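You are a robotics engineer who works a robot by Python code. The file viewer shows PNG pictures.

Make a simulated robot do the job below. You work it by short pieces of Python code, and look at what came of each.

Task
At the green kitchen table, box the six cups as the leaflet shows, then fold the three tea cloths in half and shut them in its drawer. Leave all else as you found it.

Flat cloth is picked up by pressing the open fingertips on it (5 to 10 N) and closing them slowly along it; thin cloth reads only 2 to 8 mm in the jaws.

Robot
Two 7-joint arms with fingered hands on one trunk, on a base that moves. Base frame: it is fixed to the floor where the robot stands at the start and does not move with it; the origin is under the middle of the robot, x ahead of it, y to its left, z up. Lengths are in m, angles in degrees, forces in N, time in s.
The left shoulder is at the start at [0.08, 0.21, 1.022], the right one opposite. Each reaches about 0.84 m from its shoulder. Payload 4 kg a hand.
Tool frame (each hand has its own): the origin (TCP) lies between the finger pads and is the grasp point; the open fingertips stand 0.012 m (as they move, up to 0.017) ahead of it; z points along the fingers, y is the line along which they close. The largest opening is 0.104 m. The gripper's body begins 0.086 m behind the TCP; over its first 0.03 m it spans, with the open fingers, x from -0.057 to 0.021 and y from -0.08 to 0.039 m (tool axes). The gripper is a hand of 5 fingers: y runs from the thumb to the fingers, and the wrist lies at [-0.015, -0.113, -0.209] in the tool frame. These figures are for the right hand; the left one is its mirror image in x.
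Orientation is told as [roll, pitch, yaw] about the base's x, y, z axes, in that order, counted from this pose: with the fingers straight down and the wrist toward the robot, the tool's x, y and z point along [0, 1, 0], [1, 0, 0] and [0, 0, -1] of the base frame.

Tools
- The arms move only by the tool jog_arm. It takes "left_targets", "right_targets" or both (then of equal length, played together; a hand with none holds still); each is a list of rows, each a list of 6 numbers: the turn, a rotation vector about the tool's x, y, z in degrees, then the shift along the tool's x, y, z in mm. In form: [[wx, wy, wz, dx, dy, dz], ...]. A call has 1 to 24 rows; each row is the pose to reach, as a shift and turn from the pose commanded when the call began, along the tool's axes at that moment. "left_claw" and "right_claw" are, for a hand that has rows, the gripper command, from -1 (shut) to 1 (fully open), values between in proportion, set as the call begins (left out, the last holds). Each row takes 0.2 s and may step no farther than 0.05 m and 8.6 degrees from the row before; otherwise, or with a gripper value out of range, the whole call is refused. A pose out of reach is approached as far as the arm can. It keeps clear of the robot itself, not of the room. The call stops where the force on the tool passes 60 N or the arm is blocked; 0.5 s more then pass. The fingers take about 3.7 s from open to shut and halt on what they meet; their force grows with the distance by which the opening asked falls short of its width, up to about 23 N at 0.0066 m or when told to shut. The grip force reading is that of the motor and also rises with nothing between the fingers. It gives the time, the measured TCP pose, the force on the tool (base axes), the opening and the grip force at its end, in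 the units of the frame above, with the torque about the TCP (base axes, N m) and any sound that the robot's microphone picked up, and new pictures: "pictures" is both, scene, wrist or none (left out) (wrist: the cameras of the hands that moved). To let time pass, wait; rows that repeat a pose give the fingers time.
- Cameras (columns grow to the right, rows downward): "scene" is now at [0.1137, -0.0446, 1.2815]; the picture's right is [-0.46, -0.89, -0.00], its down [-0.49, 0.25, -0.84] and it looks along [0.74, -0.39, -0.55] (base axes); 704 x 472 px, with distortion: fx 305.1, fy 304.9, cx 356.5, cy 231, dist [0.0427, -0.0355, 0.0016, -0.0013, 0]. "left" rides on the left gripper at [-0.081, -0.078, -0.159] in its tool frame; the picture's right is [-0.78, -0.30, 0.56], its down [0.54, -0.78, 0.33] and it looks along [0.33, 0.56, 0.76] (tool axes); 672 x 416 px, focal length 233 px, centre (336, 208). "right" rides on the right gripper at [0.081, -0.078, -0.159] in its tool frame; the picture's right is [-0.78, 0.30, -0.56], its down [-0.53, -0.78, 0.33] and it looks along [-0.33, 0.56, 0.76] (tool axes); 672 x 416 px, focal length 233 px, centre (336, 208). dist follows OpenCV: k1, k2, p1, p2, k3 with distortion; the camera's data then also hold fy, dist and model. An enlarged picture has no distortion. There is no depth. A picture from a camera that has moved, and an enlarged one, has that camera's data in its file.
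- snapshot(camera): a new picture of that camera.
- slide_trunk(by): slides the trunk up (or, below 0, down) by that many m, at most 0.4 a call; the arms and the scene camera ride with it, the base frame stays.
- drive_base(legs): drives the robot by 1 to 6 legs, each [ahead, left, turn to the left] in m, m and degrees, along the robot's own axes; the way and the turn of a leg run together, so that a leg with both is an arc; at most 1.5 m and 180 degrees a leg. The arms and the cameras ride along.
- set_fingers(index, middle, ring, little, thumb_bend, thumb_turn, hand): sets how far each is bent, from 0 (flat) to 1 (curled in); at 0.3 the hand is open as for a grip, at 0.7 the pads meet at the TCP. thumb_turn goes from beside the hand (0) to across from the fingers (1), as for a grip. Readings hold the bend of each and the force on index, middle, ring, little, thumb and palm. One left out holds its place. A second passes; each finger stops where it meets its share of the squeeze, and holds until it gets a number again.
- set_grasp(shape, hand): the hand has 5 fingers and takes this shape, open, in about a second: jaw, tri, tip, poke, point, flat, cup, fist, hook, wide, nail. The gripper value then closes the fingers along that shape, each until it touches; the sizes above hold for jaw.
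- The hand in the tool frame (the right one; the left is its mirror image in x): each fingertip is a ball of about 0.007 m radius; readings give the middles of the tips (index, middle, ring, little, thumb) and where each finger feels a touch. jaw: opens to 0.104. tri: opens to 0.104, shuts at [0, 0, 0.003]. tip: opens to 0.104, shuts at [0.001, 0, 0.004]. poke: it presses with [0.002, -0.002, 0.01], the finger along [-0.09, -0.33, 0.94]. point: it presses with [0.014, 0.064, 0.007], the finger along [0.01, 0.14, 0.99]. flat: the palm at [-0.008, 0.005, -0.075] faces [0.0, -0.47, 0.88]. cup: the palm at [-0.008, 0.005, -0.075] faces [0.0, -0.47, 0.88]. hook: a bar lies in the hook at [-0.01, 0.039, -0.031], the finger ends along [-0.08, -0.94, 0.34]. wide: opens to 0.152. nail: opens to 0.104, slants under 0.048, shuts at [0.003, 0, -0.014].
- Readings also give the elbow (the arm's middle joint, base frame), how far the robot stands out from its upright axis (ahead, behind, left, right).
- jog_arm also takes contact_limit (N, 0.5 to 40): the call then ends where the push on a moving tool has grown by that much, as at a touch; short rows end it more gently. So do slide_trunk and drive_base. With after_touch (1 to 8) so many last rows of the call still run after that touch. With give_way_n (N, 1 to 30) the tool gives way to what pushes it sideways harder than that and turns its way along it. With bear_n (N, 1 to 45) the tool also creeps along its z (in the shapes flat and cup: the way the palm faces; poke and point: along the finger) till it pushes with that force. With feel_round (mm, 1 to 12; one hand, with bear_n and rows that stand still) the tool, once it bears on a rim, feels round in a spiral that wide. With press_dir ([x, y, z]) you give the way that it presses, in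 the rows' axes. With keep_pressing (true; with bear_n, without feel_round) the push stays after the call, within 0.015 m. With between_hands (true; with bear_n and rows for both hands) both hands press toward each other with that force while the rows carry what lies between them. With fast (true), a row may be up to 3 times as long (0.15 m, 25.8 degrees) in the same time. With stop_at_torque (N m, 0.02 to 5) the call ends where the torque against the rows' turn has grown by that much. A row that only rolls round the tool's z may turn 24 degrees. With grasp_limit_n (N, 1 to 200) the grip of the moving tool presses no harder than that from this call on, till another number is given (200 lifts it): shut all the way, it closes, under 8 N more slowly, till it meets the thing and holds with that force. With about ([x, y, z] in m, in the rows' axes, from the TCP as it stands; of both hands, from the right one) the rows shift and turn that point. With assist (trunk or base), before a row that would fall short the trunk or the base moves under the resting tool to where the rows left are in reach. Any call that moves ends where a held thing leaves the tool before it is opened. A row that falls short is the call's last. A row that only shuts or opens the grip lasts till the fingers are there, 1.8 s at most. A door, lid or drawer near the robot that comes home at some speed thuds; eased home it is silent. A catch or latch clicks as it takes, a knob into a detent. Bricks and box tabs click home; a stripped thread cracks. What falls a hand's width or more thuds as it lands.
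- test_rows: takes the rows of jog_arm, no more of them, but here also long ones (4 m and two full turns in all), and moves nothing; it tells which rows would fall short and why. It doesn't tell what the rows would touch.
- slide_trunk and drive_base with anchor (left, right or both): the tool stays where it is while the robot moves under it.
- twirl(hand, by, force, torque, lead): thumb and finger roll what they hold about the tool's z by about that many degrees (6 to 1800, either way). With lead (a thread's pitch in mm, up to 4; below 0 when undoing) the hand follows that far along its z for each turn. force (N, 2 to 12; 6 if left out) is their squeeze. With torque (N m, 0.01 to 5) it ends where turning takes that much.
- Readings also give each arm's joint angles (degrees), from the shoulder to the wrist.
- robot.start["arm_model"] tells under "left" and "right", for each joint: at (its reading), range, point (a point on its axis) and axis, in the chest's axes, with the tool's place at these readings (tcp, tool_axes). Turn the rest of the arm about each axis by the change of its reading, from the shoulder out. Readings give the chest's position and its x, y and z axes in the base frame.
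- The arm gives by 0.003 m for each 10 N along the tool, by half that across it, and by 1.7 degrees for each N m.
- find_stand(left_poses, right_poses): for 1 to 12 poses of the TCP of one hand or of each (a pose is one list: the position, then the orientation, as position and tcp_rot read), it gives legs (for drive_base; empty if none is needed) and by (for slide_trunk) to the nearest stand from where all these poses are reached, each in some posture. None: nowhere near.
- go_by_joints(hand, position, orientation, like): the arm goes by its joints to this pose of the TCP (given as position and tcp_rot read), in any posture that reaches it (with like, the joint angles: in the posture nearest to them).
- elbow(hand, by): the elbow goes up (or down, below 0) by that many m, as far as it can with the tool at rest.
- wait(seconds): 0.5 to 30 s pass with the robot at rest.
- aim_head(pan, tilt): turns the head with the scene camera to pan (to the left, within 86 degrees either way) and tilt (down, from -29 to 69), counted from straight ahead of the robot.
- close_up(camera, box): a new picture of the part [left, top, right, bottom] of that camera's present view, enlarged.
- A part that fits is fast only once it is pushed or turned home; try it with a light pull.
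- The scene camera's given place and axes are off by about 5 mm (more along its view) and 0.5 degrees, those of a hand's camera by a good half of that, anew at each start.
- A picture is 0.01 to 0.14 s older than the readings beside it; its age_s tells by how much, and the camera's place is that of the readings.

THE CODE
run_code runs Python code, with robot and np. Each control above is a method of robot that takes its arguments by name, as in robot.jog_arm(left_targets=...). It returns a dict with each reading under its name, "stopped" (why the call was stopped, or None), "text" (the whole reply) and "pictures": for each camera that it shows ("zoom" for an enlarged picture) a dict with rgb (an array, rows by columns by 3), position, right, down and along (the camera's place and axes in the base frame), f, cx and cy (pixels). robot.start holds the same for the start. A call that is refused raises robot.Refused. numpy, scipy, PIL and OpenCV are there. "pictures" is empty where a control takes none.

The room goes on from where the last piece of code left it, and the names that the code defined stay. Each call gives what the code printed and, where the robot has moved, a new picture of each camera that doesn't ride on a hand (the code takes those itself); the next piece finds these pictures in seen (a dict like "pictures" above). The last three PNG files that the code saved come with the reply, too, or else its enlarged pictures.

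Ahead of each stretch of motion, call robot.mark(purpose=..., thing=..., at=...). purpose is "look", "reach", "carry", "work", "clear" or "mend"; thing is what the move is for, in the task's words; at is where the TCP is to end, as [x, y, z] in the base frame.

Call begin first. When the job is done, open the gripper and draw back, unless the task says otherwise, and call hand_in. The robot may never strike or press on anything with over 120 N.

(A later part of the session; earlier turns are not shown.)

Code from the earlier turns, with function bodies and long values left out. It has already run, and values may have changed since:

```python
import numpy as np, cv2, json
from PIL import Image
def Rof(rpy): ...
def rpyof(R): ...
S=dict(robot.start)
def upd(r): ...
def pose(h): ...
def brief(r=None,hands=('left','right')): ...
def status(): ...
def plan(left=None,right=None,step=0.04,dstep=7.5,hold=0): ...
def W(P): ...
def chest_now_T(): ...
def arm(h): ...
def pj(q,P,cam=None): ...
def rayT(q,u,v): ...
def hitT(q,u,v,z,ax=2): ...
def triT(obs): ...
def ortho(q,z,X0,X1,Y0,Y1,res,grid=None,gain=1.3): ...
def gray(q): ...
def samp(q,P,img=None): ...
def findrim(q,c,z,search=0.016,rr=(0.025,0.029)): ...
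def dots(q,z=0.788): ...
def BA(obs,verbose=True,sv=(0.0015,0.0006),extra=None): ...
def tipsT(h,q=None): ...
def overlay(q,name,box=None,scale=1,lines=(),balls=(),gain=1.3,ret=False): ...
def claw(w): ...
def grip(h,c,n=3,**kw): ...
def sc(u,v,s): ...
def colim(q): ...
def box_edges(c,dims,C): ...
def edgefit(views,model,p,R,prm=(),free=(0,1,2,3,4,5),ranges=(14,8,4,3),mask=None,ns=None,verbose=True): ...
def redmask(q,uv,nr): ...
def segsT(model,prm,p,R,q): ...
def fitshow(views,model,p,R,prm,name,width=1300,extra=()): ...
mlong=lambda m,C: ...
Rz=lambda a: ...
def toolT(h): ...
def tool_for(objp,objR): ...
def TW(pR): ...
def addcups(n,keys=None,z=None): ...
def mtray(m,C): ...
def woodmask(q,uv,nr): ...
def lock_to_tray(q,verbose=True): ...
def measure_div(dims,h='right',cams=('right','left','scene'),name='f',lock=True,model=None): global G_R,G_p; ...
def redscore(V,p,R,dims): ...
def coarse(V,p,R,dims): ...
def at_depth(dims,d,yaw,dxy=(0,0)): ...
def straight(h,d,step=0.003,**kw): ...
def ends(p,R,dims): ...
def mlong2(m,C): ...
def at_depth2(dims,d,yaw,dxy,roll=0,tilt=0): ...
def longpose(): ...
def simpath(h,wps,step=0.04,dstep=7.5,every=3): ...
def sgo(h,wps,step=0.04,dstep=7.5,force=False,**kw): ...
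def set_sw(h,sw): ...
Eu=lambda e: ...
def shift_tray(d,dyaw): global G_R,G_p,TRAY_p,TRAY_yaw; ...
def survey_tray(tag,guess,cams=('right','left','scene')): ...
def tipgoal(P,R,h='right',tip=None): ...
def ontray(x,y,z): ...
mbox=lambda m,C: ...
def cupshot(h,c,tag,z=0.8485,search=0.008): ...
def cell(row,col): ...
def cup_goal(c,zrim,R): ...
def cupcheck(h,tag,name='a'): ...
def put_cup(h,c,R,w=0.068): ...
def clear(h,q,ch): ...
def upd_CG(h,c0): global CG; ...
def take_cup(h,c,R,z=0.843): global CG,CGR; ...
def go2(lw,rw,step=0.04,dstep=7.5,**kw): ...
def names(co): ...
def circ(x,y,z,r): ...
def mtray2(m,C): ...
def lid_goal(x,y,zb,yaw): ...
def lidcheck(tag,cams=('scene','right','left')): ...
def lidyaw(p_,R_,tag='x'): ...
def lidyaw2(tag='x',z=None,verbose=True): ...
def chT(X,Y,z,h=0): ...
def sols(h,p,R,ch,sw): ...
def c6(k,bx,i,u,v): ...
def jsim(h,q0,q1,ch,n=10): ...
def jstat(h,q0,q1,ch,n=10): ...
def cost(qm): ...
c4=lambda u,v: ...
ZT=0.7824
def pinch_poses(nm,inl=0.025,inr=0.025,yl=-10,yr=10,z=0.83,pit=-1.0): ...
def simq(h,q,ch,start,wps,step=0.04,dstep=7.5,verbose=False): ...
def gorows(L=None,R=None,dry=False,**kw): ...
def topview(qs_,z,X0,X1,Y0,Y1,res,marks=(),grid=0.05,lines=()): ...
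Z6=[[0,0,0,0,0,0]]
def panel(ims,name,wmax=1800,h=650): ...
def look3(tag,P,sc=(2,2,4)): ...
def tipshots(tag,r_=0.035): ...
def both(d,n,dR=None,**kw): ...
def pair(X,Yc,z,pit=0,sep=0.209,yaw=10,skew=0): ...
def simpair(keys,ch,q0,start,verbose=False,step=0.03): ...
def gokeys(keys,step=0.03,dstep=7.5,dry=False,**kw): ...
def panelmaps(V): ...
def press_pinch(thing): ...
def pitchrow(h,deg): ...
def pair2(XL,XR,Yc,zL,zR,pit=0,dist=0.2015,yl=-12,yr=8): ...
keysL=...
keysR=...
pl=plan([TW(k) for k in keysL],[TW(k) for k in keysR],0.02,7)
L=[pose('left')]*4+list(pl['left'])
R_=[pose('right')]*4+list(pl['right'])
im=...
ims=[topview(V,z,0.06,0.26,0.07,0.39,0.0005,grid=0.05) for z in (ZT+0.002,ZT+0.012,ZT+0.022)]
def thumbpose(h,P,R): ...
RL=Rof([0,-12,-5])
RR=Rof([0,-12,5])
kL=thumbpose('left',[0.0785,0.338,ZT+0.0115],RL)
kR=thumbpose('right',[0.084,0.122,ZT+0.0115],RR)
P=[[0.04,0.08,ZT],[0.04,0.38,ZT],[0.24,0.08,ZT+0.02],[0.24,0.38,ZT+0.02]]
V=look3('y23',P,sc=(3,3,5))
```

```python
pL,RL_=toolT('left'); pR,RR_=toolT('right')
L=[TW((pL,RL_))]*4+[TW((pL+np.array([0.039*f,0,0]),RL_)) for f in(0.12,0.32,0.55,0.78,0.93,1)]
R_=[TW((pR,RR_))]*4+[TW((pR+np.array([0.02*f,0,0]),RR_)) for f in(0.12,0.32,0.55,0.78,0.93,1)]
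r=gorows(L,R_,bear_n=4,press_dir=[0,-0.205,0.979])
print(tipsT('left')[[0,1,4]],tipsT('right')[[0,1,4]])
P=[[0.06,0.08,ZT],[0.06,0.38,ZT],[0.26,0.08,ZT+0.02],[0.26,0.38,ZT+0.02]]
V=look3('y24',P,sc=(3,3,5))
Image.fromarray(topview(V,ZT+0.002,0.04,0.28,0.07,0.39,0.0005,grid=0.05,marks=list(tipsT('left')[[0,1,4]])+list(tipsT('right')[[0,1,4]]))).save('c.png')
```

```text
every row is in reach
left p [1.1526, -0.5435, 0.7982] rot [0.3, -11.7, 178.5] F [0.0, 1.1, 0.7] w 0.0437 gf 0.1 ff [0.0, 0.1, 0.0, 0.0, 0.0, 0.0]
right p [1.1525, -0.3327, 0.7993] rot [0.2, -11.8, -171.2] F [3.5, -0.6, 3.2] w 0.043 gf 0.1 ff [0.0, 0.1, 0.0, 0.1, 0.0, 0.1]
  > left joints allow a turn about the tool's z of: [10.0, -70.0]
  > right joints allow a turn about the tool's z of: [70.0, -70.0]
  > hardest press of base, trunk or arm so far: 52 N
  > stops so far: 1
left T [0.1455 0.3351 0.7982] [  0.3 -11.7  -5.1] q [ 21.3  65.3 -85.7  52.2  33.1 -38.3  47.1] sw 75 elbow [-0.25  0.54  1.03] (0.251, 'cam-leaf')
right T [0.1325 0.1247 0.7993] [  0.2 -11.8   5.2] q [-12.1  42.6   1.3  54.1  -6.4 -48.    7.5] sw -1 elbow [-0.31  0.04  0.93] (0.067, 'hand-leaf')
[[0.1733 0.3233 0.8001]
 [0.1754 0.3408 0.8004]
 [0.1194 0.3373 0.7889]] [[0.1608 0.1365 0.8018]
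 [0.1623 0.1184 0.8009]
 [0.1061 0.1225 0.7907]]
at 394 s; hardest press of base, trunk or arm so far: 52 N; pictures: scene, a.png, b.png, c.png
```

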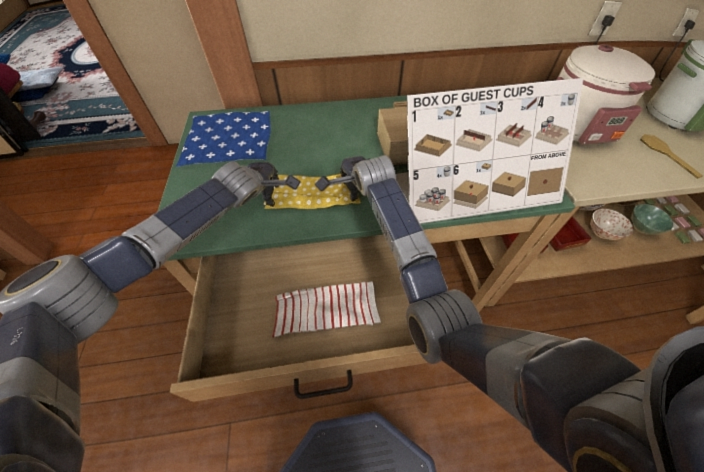

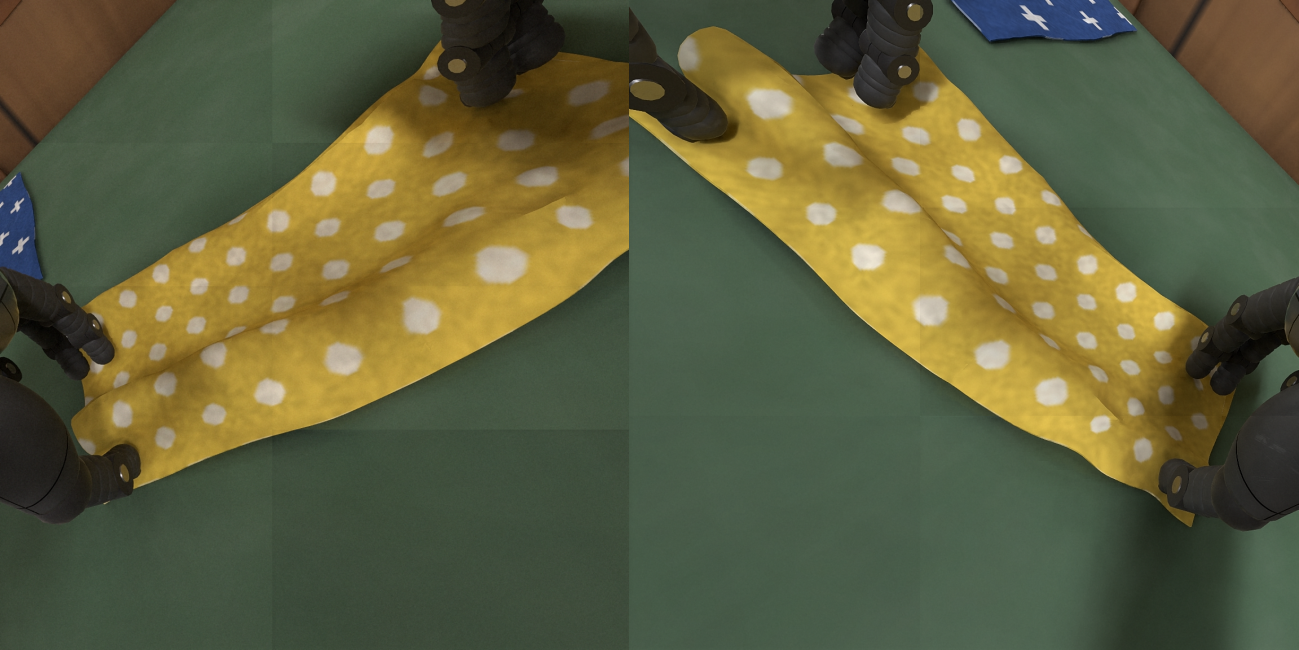

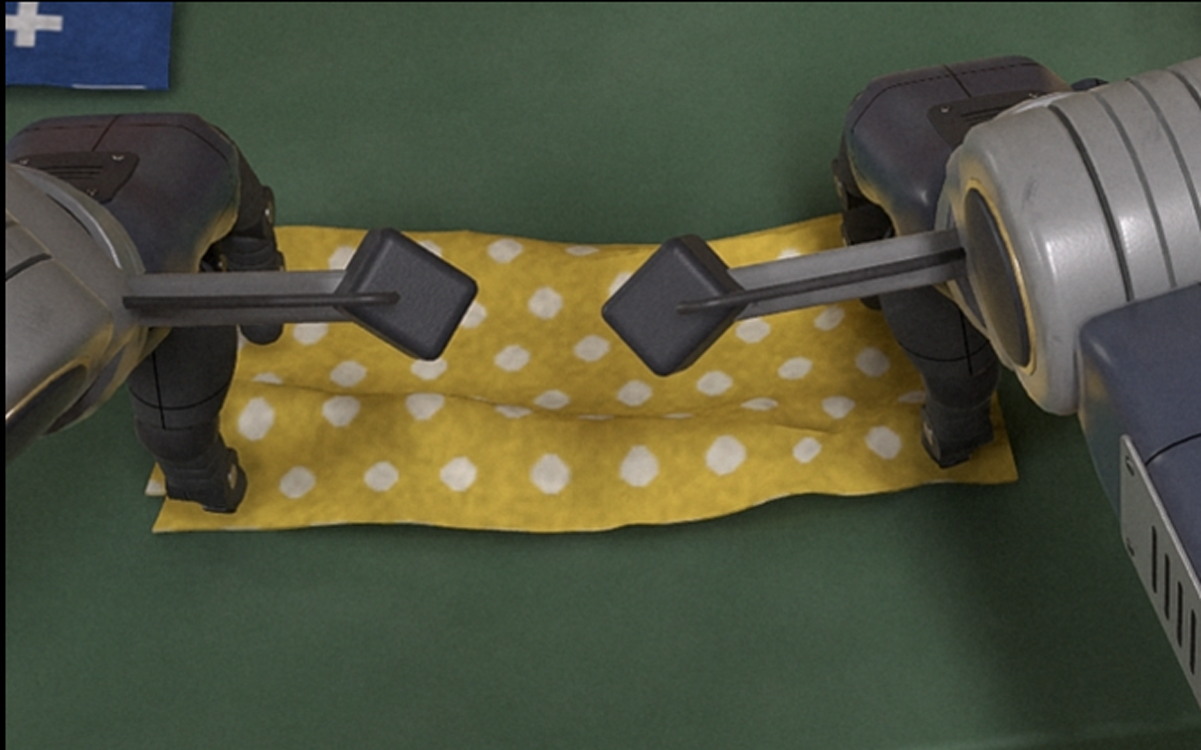

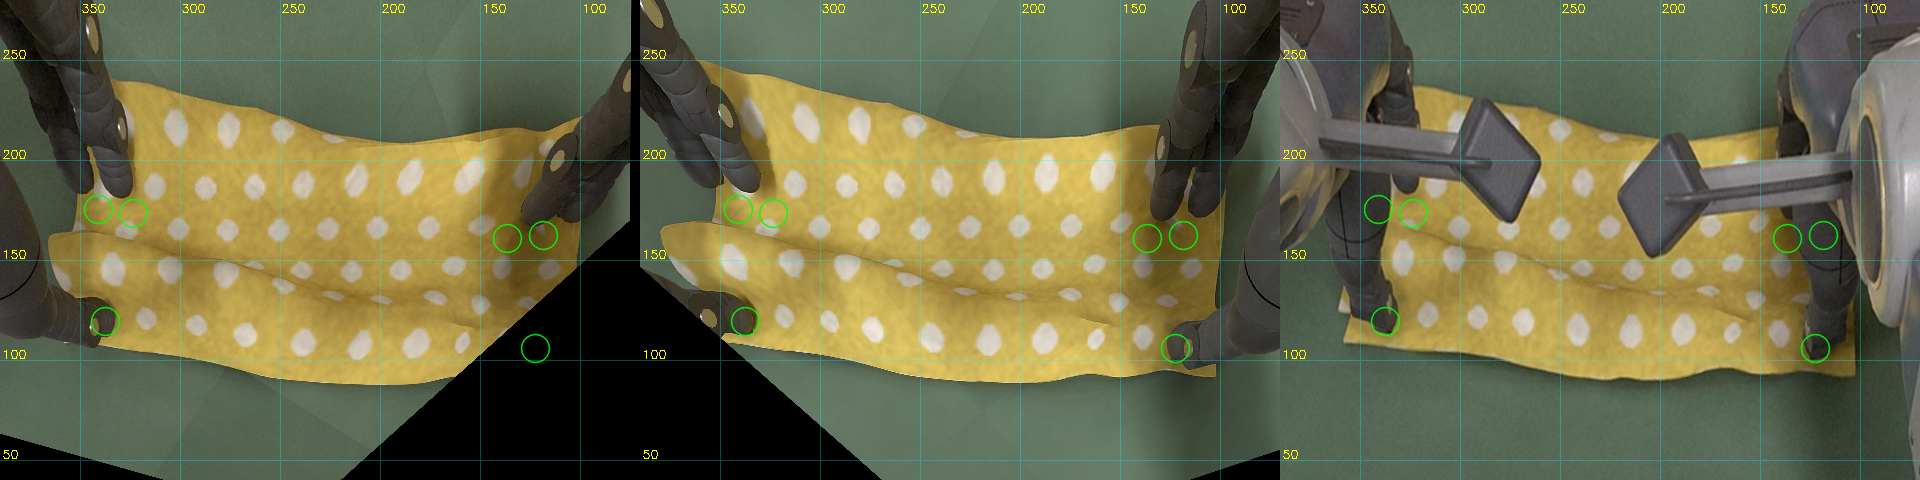

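```python
status(); print(tipsT('left')[[0,1,4]],tipsT('right')[[0,1,4]])
robot.mark(purpose="work",thing="yellow tea cloth",at=list(W([0.147,0.125,0.795])))
keys=[(thumbpose('left',[0.124,0.337,0.7945],Rof([0,-8,-5])),thumbpose('right',[0.108,0.1225,0.795],Rof([0,-8,5]))),
      (thumbpose('left',[0.131,0.337,0.7945],Rof([0,-0.5,-5])),thumbpose('right',[0.112,0.1225,0.7945],Rof([0,-0.5,5])))]
r=gokeys(keys,step=0.015,dstep=4.5)
r=upd(robot.jog_arm(left_targets=Z6*6,right_targets=Z6*6,bear_n=6,keep_pressing=True)); brief(r); arm('left'); arm('right')
print(tipsT('left')[[0,1,4]],tipsT('right')[[0,1,4]])
P=[[0.06,0.08,ZT],[0.06,0.38,ZT],[0.26,0.08,ZT+0.02],[0.26,0.38,ZT+0.02]]
V=look3('y25',P,sc=(3,3,5))
Image.fromarray(topview(V,ZT+0.002,0.04,0.28,0.07,0.39,0.0005,grid=0.05,marks=list(tipsT('left')[[0,1,4]])+list(tipsT('right')[[0,1,4]]))).save('c.png')
```

```text
t 393.8 base [1.8645, -0.3766, -176.3] out [0.78, 0.27, 0.4, 0.29] chest [1.8613, -0.3755, 1.1619] trunk [-0.537, 0.303] head [-8.1, 52.0]
[[0.1733 0.3233 0.8001]
 [0.1754 0.3408 0.8004]
 [0.1194 0.3373 0.7889]] [[0.1608 0.1365 0.8018]
 [0.1623 0.1184 0.8009]
 [0.1061 0.1225 0.7907]]
left {'clear': (0.241, 'cam-leaf'), 'err': 0.0, 'margin': 31, 'j6': 40, 'jump': 7, 'sw': 76, 'n': 3, 'ok': True}
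right {'clear': (0.066, 'hand-leaf'), 'err': 0.0, 'margin': 37, 'j6': 51, 'jump': 6, 'sw': -1, 'n': 3, 'ok': True}
every row is in reach
left p [1.1392, -0.5436, 0.7979] rot [-0.4, -0.6, 178.6] F [0.0, -0.4, -0.6] w 0.0442 gf 0.0 ff [0.0, 0.1, 0.1, 0.0, 0.1, 0.0]
right p [1.1446, -0.3329, 0.796] rot [-0.1, -0.8, -171.6] F [0.1, -1.4, 0.3] w 0.0432 gf 0.1 ff [0.1, 0.1, 0.0, 0.0, 0.1, 0.0]
  > left joints allow a turn about the tool's z of: [30.0, -50.0]
  > right joints allow a turn about the tool's z of: [50.0, -50.0]
  > hardest press of base, trunk or arm so far: 52 N
  > stops so far: 1
left T [0.1589 0.3344 0.7979] [-0.4 -0.6 -5. ] q [ 11.8  70.4 -80.5  34.9  55.1 -43.9  26.7] sw 75 elbow [-0.22  0.5   1.06] (0.244, 'cam-leaf')
right T [0.1404 0.1244 0.796 ] [-0.1 -0.8  4.8] q [-11.7  53.6   1.7  39.9  -5.6 -55.7   6.6] sw -1 elbow [-0.27  0.05  0.97] (0.068, 'hand-leaf')
left p [1.1394, -0.5438, 0.7942] rot [-0.4, -0.8, 178.6] F [1.1, -1.3, 8.1] w 0.043 gf 0.1 ff [0.1, 0.0, 0.1, 0.1, 0.1, 0.0]
right p [1.1448, -0.3329, 0.7942] rot [-0.1, -1.0, -171.6] F [0.8, -1.7, 6.1] w 0.0437 gf 0.0 ff [0.0, 0.1, 0.1, 0.0, 0.0, 0.0]
  > left_mean force: [0.68, -0.94, 4.31]
  > left_still pressing with: 6
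  > right_mean force: [0.86, -1.51, 4.34]
  > right_still pressing with: 6
  > left joints allow a turn about the tool's z of: [30.0, -40.0]
  > right joints allow a turn about the tool's z of: [50.0, -40.0]
  > hardest press of base, trunk or arm so far: 52 N
  > stops so far: 1
left T [0.1587 0.3346 0.7942] [-0.4 -0.8 -5. ] q [ 11.1  69.9 -80.2  33.4  55.2 -43.   26. ] sw 75 elbow [-0.22  0.49  1.06] (0.244, 'cam-leaf')
right T [0.1402 0.1244 0.7942] [-0.1 -1.   4.8] q [-11.7  53.8   1.7  38.8  -5.6 -54.7   6.6] sw -1 elbow [-0.27  0.05  0.97] (0.069, 'hand-leaf')
[[0.1863 0.3228 0.7908]
 [0.1884 0.3403 0.7907]
 [0.1272 0.3375 0.7902]] [[0.1685 0.136  0.7911]
 [0.1697 0.1179 0.7904]
 [0.1095 0.1223 0.7908]]
at 397 s; hardest press of base, trunk or arm so far: 52 N; pictures: scene, a.png, b.png, c.png
```

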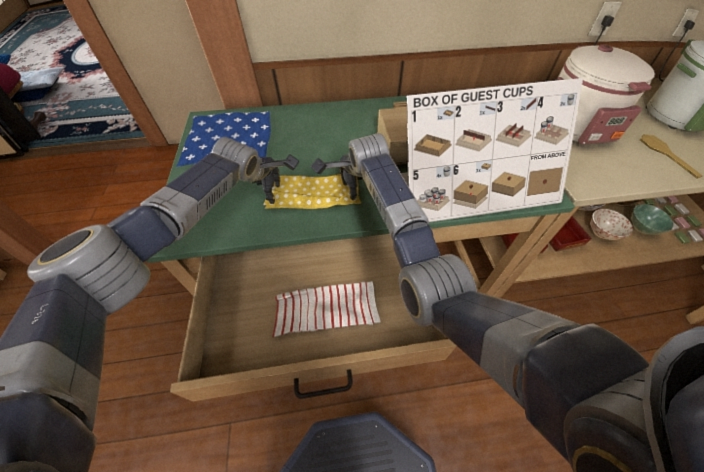

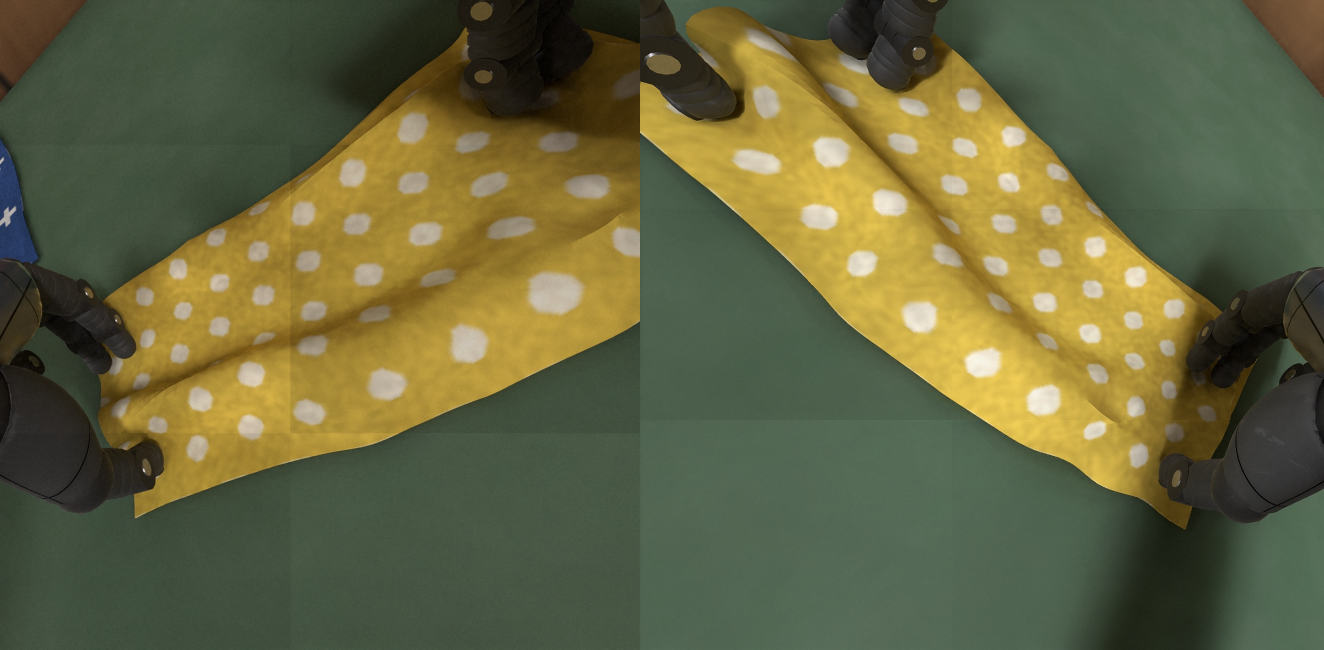

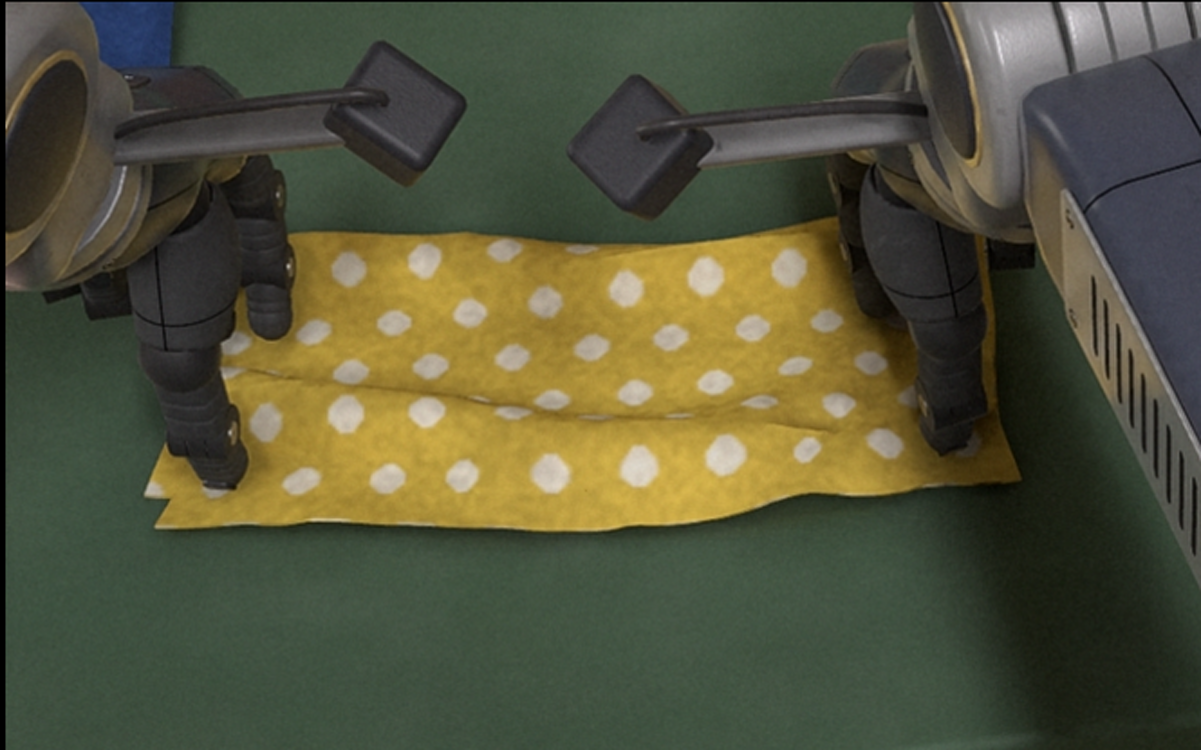

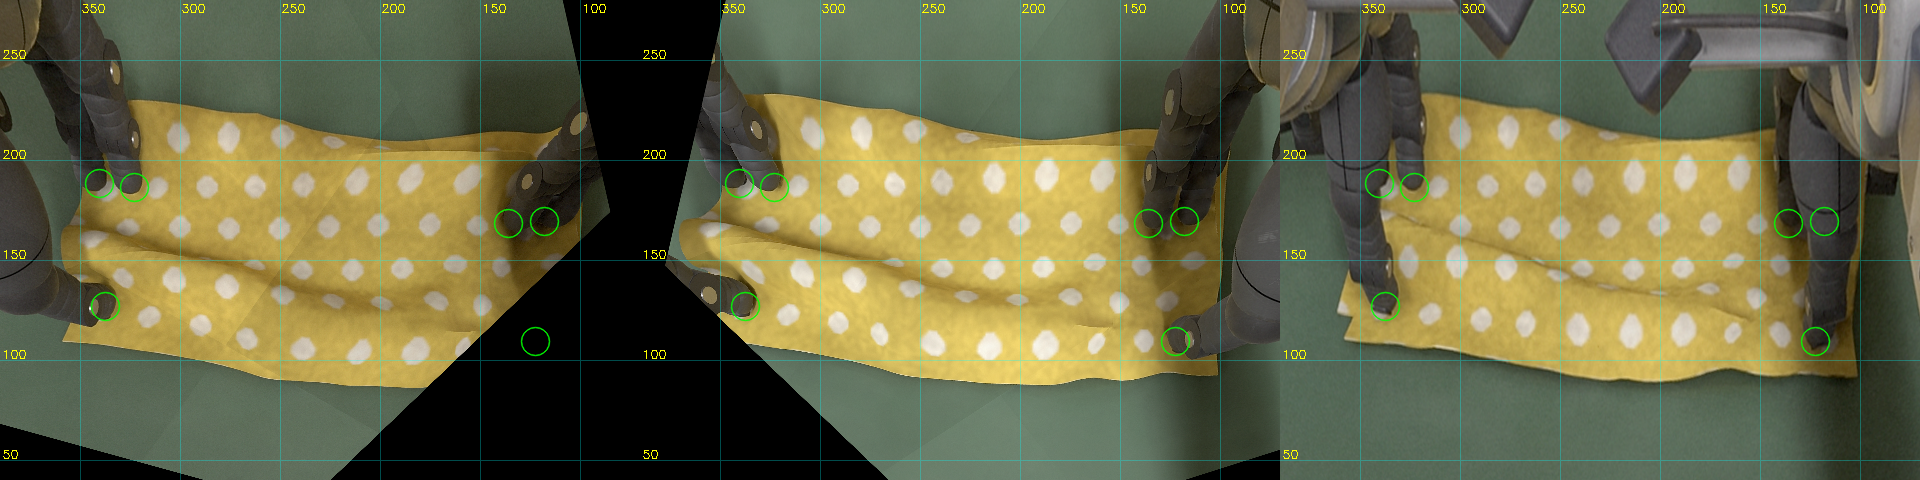

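```python
pL,RL_=toolT('left'); pR,RR_=toolT('right')
def rowsopen(dy,n,pad=2,dp=0.8):
    fs=[min(1,(i+1)/n) for i in range(n+pad)]
    return [[dp*min(1,(i+1)/2),0,0,0,dy*1000*f,0] for i,f in enumerate(fs)]
# sign of turn about tool x that raises pitch
R1=Rof([0,0,0]); from scipy.spatial.transform import Rotation as Rot_
print(rpyof(R1@Rot_.from_rotvec(np.radians([1,0,0])).as_matrix()))
```

```text
[0. 1. 0.]
at 397 s; hardest press of base, trunk or arm so far: 52 N; pictures: none, as the robot has not moved
```

```python
Lr=rowsopen(0.0135,5,2,0.9); Rr=[[1.0*min(1,(i+1)/2),0,0,0,4.5*min(1,(i+1)/2),0] for i in range(7)]
r=upd(robot.jog_arm(left_targets=Lr,right_targets=Rr,bear_n=6,left_claw=claw(0.071),right_claw=claw(0.053))); brief(r); arm('left'); arm('right')
print(tipsT('left')[[0,1,4]],tipsT('right')[[0,1,4]])
P=[[0.06,0.08,ZT],[0.06,0.38,ZT],[0.26,0.08,ZT+0.02],[0.26,0.38,ZT+0.02]]
V=look3('y26',P,sc=(3,3,5))
Image.fromarray(topview(V,ZT+0.002,0.04,0.28,0.07,0.39,0.0005,grid=0.05,marks=list(tipsT('left')[[0,1,4]])+list(tipsT('right')[[0,1,4]]))).save('c.png')
```

```text
left p [1.1245, -0.543, 0.7931] rot [-0.4, -0.4, 178.5] F [-2.6, 0.2, 4.8] w 0.0456 gf 0.9 ff [0.0, 0.0, 0.1, 0.0, 0.0, 0.0]
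right p [1.1406, -0.3338, 0.7934] rot [-0.3, -0.2, -171.6] F [3.3, -1.2, 7.1] w 0.0542 gf 0.1 ff [0.1, 0.1, 0.0, 0.0, 0.0, 0.0]
  > left_mean force: [-2.06, 0.08, 5.14]
  > right_mean force: [3.37, -1.38, 6.77]
  > left joints allow a turn about the tool's z of: [20.0, -30.0]
  > right joints allow a turn about the tool's z of: [40.0, -40.0]
  > hardest press of base, trunk or arm so far: 52 N
  > stops so far: 1
left T [0.1735 0.3329 0.7931] [-0.4 -0.4 -5.1] q [  6.   71.  -77.3  23.8  59.3 -41.4  19.2] sw 74 elbow [-0.22  0.47  1.06] (0.24, 'cam-leaf')
right T [0.1444 0.1251 0.7934] [-0.3 -0.2  4.8] q [-11.6  55.7   1.6  35.6  -5.8 -54.2   6.8] sw -1 elbow [-0.26  0.05  0.98] (0.07, 'hand-leaf')
[[0.2004 0.3231 0.7894]
 [0.2069 0.3388 0.7894]
 [0.1465 0.3354 0.7906]] [[0.1777 0.1357 0.7906]
 [0.1783 0.119  0.7908]
 [0.1102 0.1219 0.7908]]
at 399 s; hardest press of base, trunk or arm so far: 52 N; pictures: scene, a.png, b.png, c.png
```

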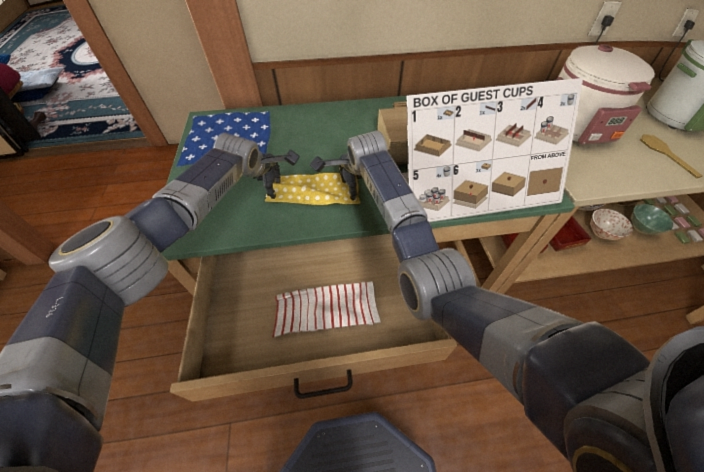

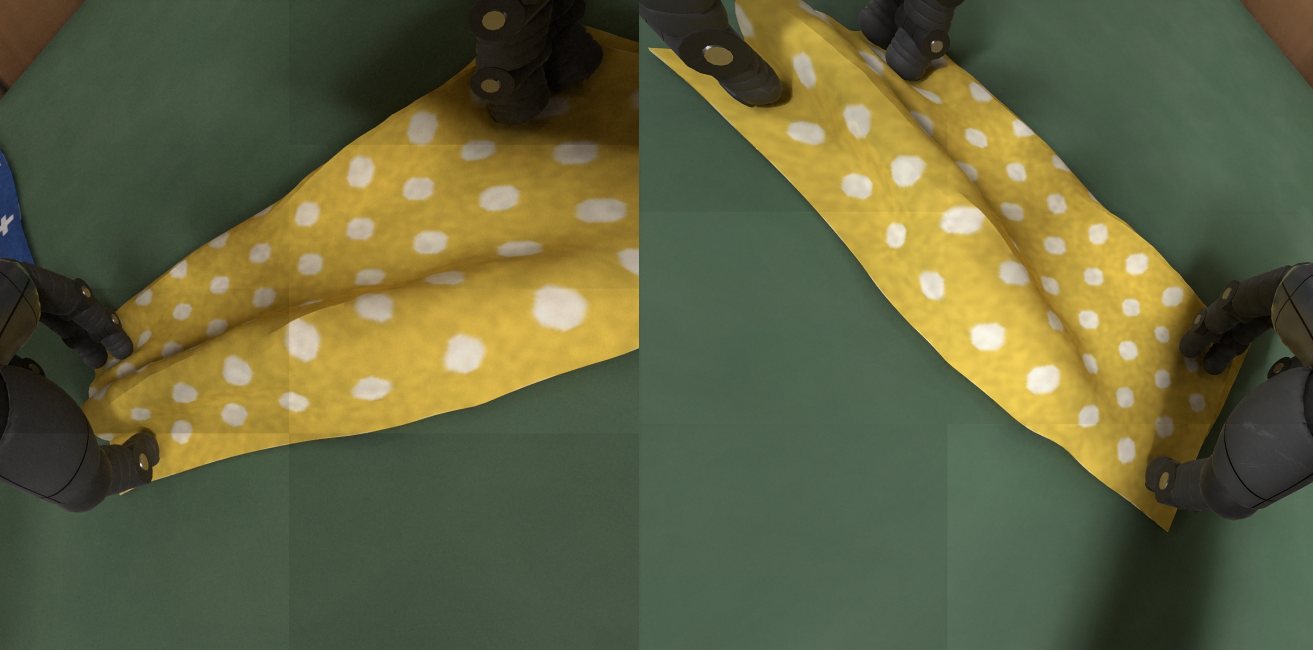

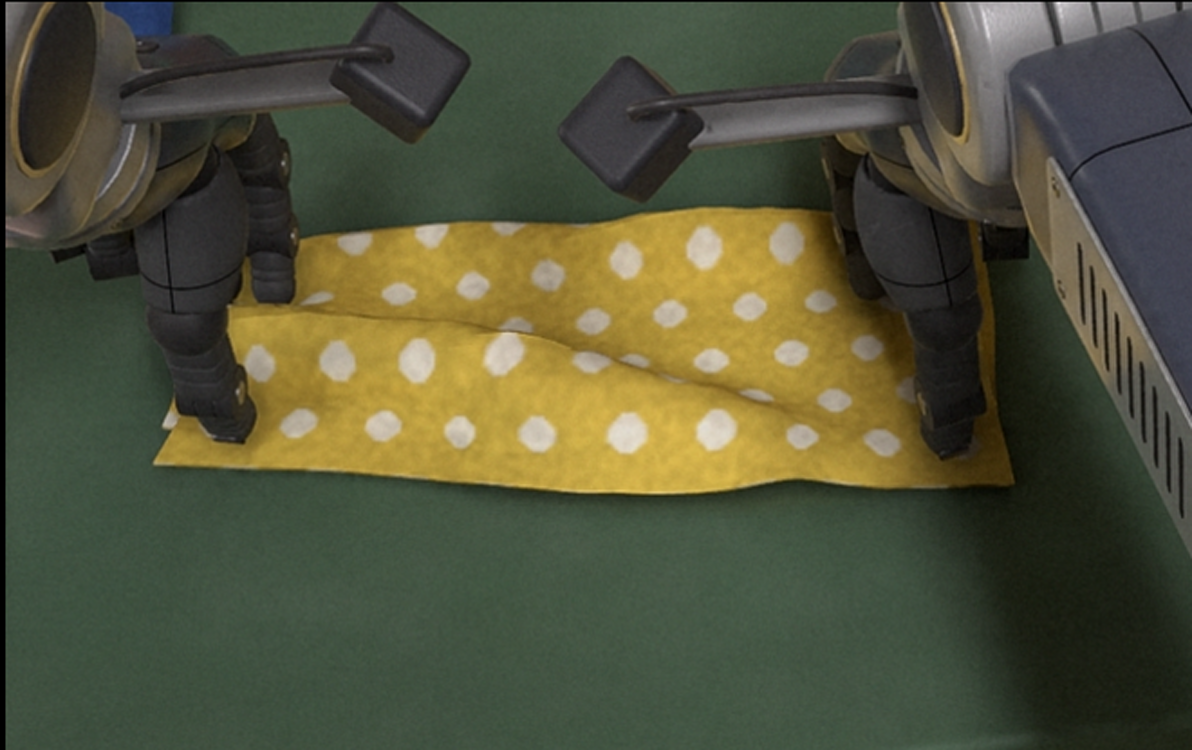

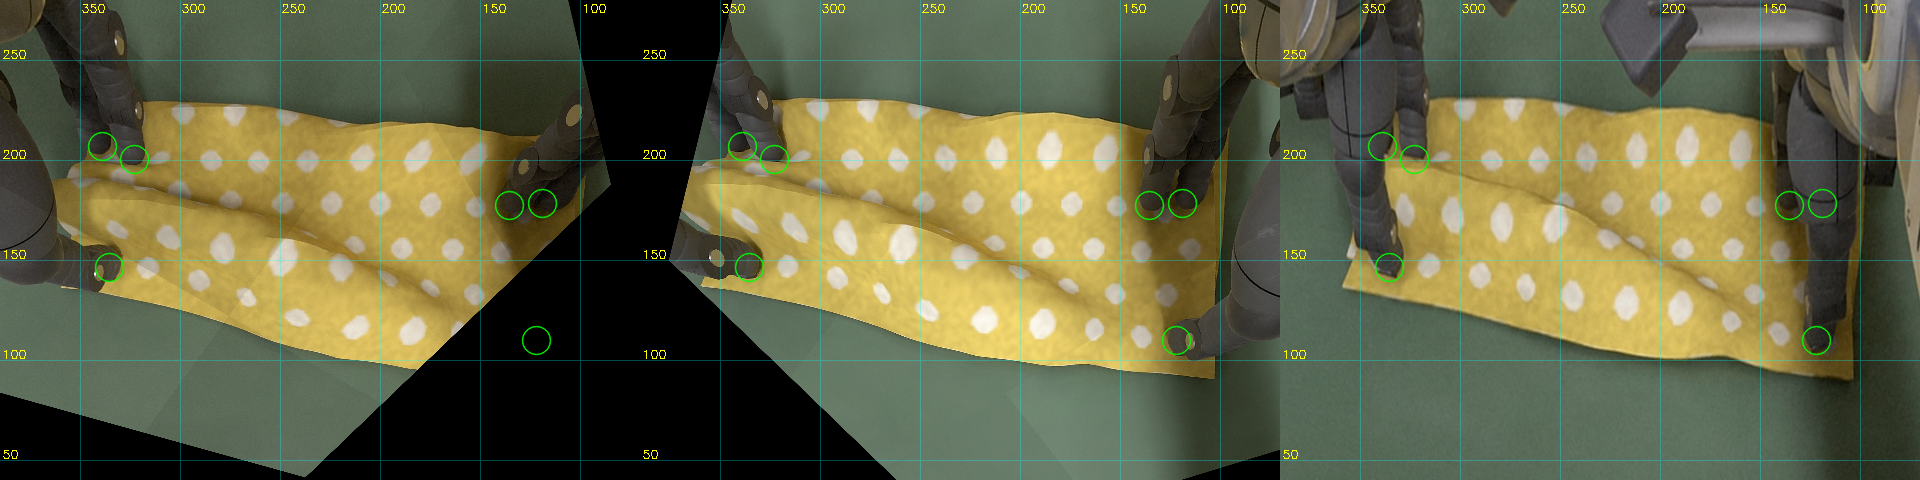

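```python
print(r['text'])
```

```text
time: 398.6
left_position: [1.1245, -0.543, 0.7931]
left_tcp_rot: [-0.4, -0.4, 178.5]
left_contact_force: [-2.6, 0.2, 4.8]
left_mean force: [-2.06, 0.08, 5.14]
left_torque: [0.0, 0.16, -0.06]
left_gripper_width: 0.0456
left_grasp_force: 0.9
left_shape: tri
left_bend: [0.54, 0.51, 1.0, 1.0, 0.54, 1.0]
left_finger forces: [0.0, 0.0, 0.1, 0.0, 0.0, 0.0]
left_fingertips: [[-0.0073, 0.0276, 0.0039], [0.0089, 0.0327, 0.0039], [0.0248, -0.006, -0.0611], [0.0362, -0.0068, -0.0677], [0.0002, -0.0271, 0.0023]]
left_joint angles: [6.0, 71.0, -77.3, 23.8, 59.3, -41.4, 19.2]
left_elbow: [1.521, -0.654, 1.06]
right_position: [1.1406, -0.3338, 0.7934]
right_tcp_rot: [-0.3, -0.2, -171.6]
right_contact_force: [3.3, -1.2, 7.1]
right_mean force: [3.37, -1.38, 6.77]
right_torque: [0.58, -0.06, -0.18]
right_gripper_width: 0.0542
right_grasp_force: 0.1
right_shape: tri
right_bend: [0.49, 0.5, 0.95, 0.96, 0.49, 1.0]
right_finger forces: [0.1, 0.1, 0.0, 0.0, 0.0, 0.0]
right_fingertips: [[0.0078, 0.034, 0.0029], [-0.0089, 0.0332, 0.0028], [-0.0247, -0.0071, -0.0554], [-0.0358, -0.0081, -0.0618], [-0.0003, -0.0344, 0.0025]]
right_joint angles: [-11.6, 55.7, 1.6, 35.6, -5.8, -54.2, 6.8]
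right_elbow: [1.544, -0.231, 0.977]
left joints allow a turn about the tool's z of: [20.0, -30.0]
right joints allow a turn about the tool's z of: [40.0, -40.0]
trunk travel left (down, up): [-0.537, 0.303]
robot x, y, heading: [1.8645, -0.3766, -176.3]
stands out: [0.82, 0.27, 0.33, 0.29]
chest position: [1.8623, -0.3752, 1.162]
chest axes: [[-0.9984, -0.0569, -0.0019], [0.0569, -0.9984, -0.0002], [-0.0019, -0.0003, 1.0]]
head pan, tilt: [-8.1, 52.0]
hardest press of base, trunk or arm so far: 52 N
stops so far: 1
at 399 s; hardest press of base, trunk or arm so far: 52 N; pictures: none, as the robot has not moved
```

```python
q=robot.snapshot(camera='left'); print(q['text'][:1500])
P=[[0.1,0.28,ZT],[0.1,0.38,ZT],[0.25,0.28,ZT+0.03],[0.25,0.38,ZT+0.05]]
V=look3('y26',P,sc=(5,5,6))
```

```text
taken
at 399 s; hardest press of base, trunk or arm so far: 52 N; pictures: a.png, b.png
```

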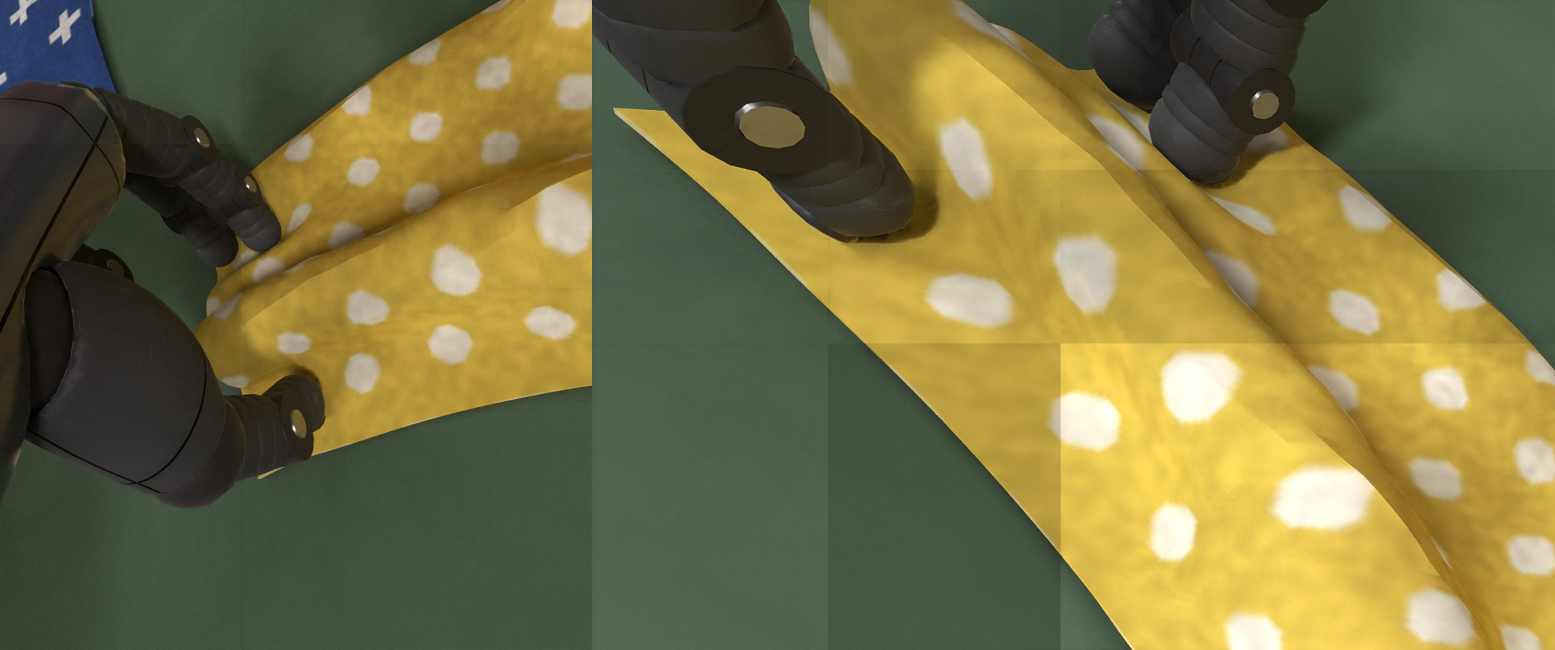

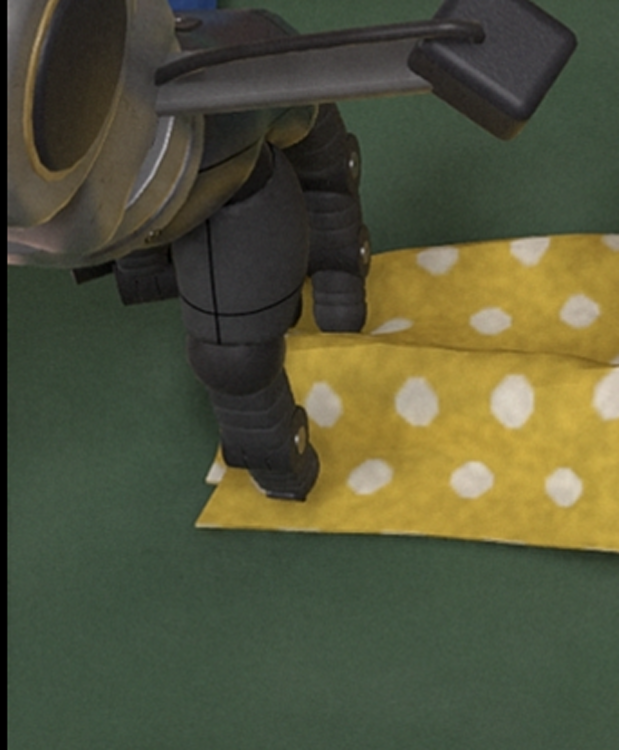

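```python
robot.mark(purpose="work",thing="yellow tea cloth",at=list(W([0.137,0.334,0.8])))
th=tipsT('left')[4]
ks=[thumbpose('left',th+[-0.002,0,0],Rof([0,-5,-5])),thumbpose('left',th+[-0.008,0,0],Rof([0,-10,-5])),thumbpose('left',th+[-0.017,0.001,0],Rof([0,-12,-5])),thumbpose('left',th+[-0.026,0.002,0],Rof([0,-12,-5])),thumbpose('left',th+[-0.033,0.002,0],Rof([0,-12,-5])),thumbpose('left',th+[-0.036,0.002,0],Rof([0,-12,-5]))]
L=[pose('left')]+[TW(k) for k in ks]
r=gorows(L,None,bear_n=5,left_claw=claw(0.045))
print(tipsT('left')[[0,1,4]],tipsT('right')[[0,1,4]],S['left_bend'])
P=[[0.06,0.08,ZT],[0.06,0.38,ZT],[0.26,0.08,ZT+0.02],[0.26,0.38,ZT+0.02]]
V=look3('y27',P,sc=(3,3,5))
Image.fromarray(topview(V,ZT+0.002,0.04,0.28,0.07,0.39,0.0005,grid=0.05,marks=list(tipsT('left')[[0,1,4]])+list(tipsT('right')[[0,1,4]]))).save('c.png')
```

```text
every row is in reach
left p [1.1594, -0.5427, 0.797] rot [0.0, -11.5, 178.4] F [-7.3, -0.1, 10.6] w 0.0432 gf 0.2 ff [0.1, 0.1, 0.0, 0.0, 2.3, 0.1]
  > left_touch: [-, -, -, -, [-0.0037, -0.0286, 0.0106]]
  > left joints allow a turn about the tool's z of: [20.0, -70.0]
  > hardest press of base, trunk or arm so far: 52 N
  > stops so far: 1
left T [0.1387 0.3347 0.797 ] [  0.  -11.5  -5.2] q [ 22.3  64.3 -85.1  53.9  32.2 -38.9  47. ] sw 73 elbow [-0.25  0.54  1.03] (0.253, 'cam-leaf')
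[[0.168  0.3228 0.7991]
 [0.1684 0.3416 0.7986]
 [0.114  0.3373 0.7898]] [[0.1786 0.1359 0.791 ]
 [0.1794 0.1191 0.7903]
 [0.1115 0.1222 0.7903]] [0.52, 0.53, 0.95, 0.96, 0.54, 1.0]
at 401 s; hardest press of base, trunk or arm so far: 52 N; pictures: scene, a.png, b.png, c.png
```

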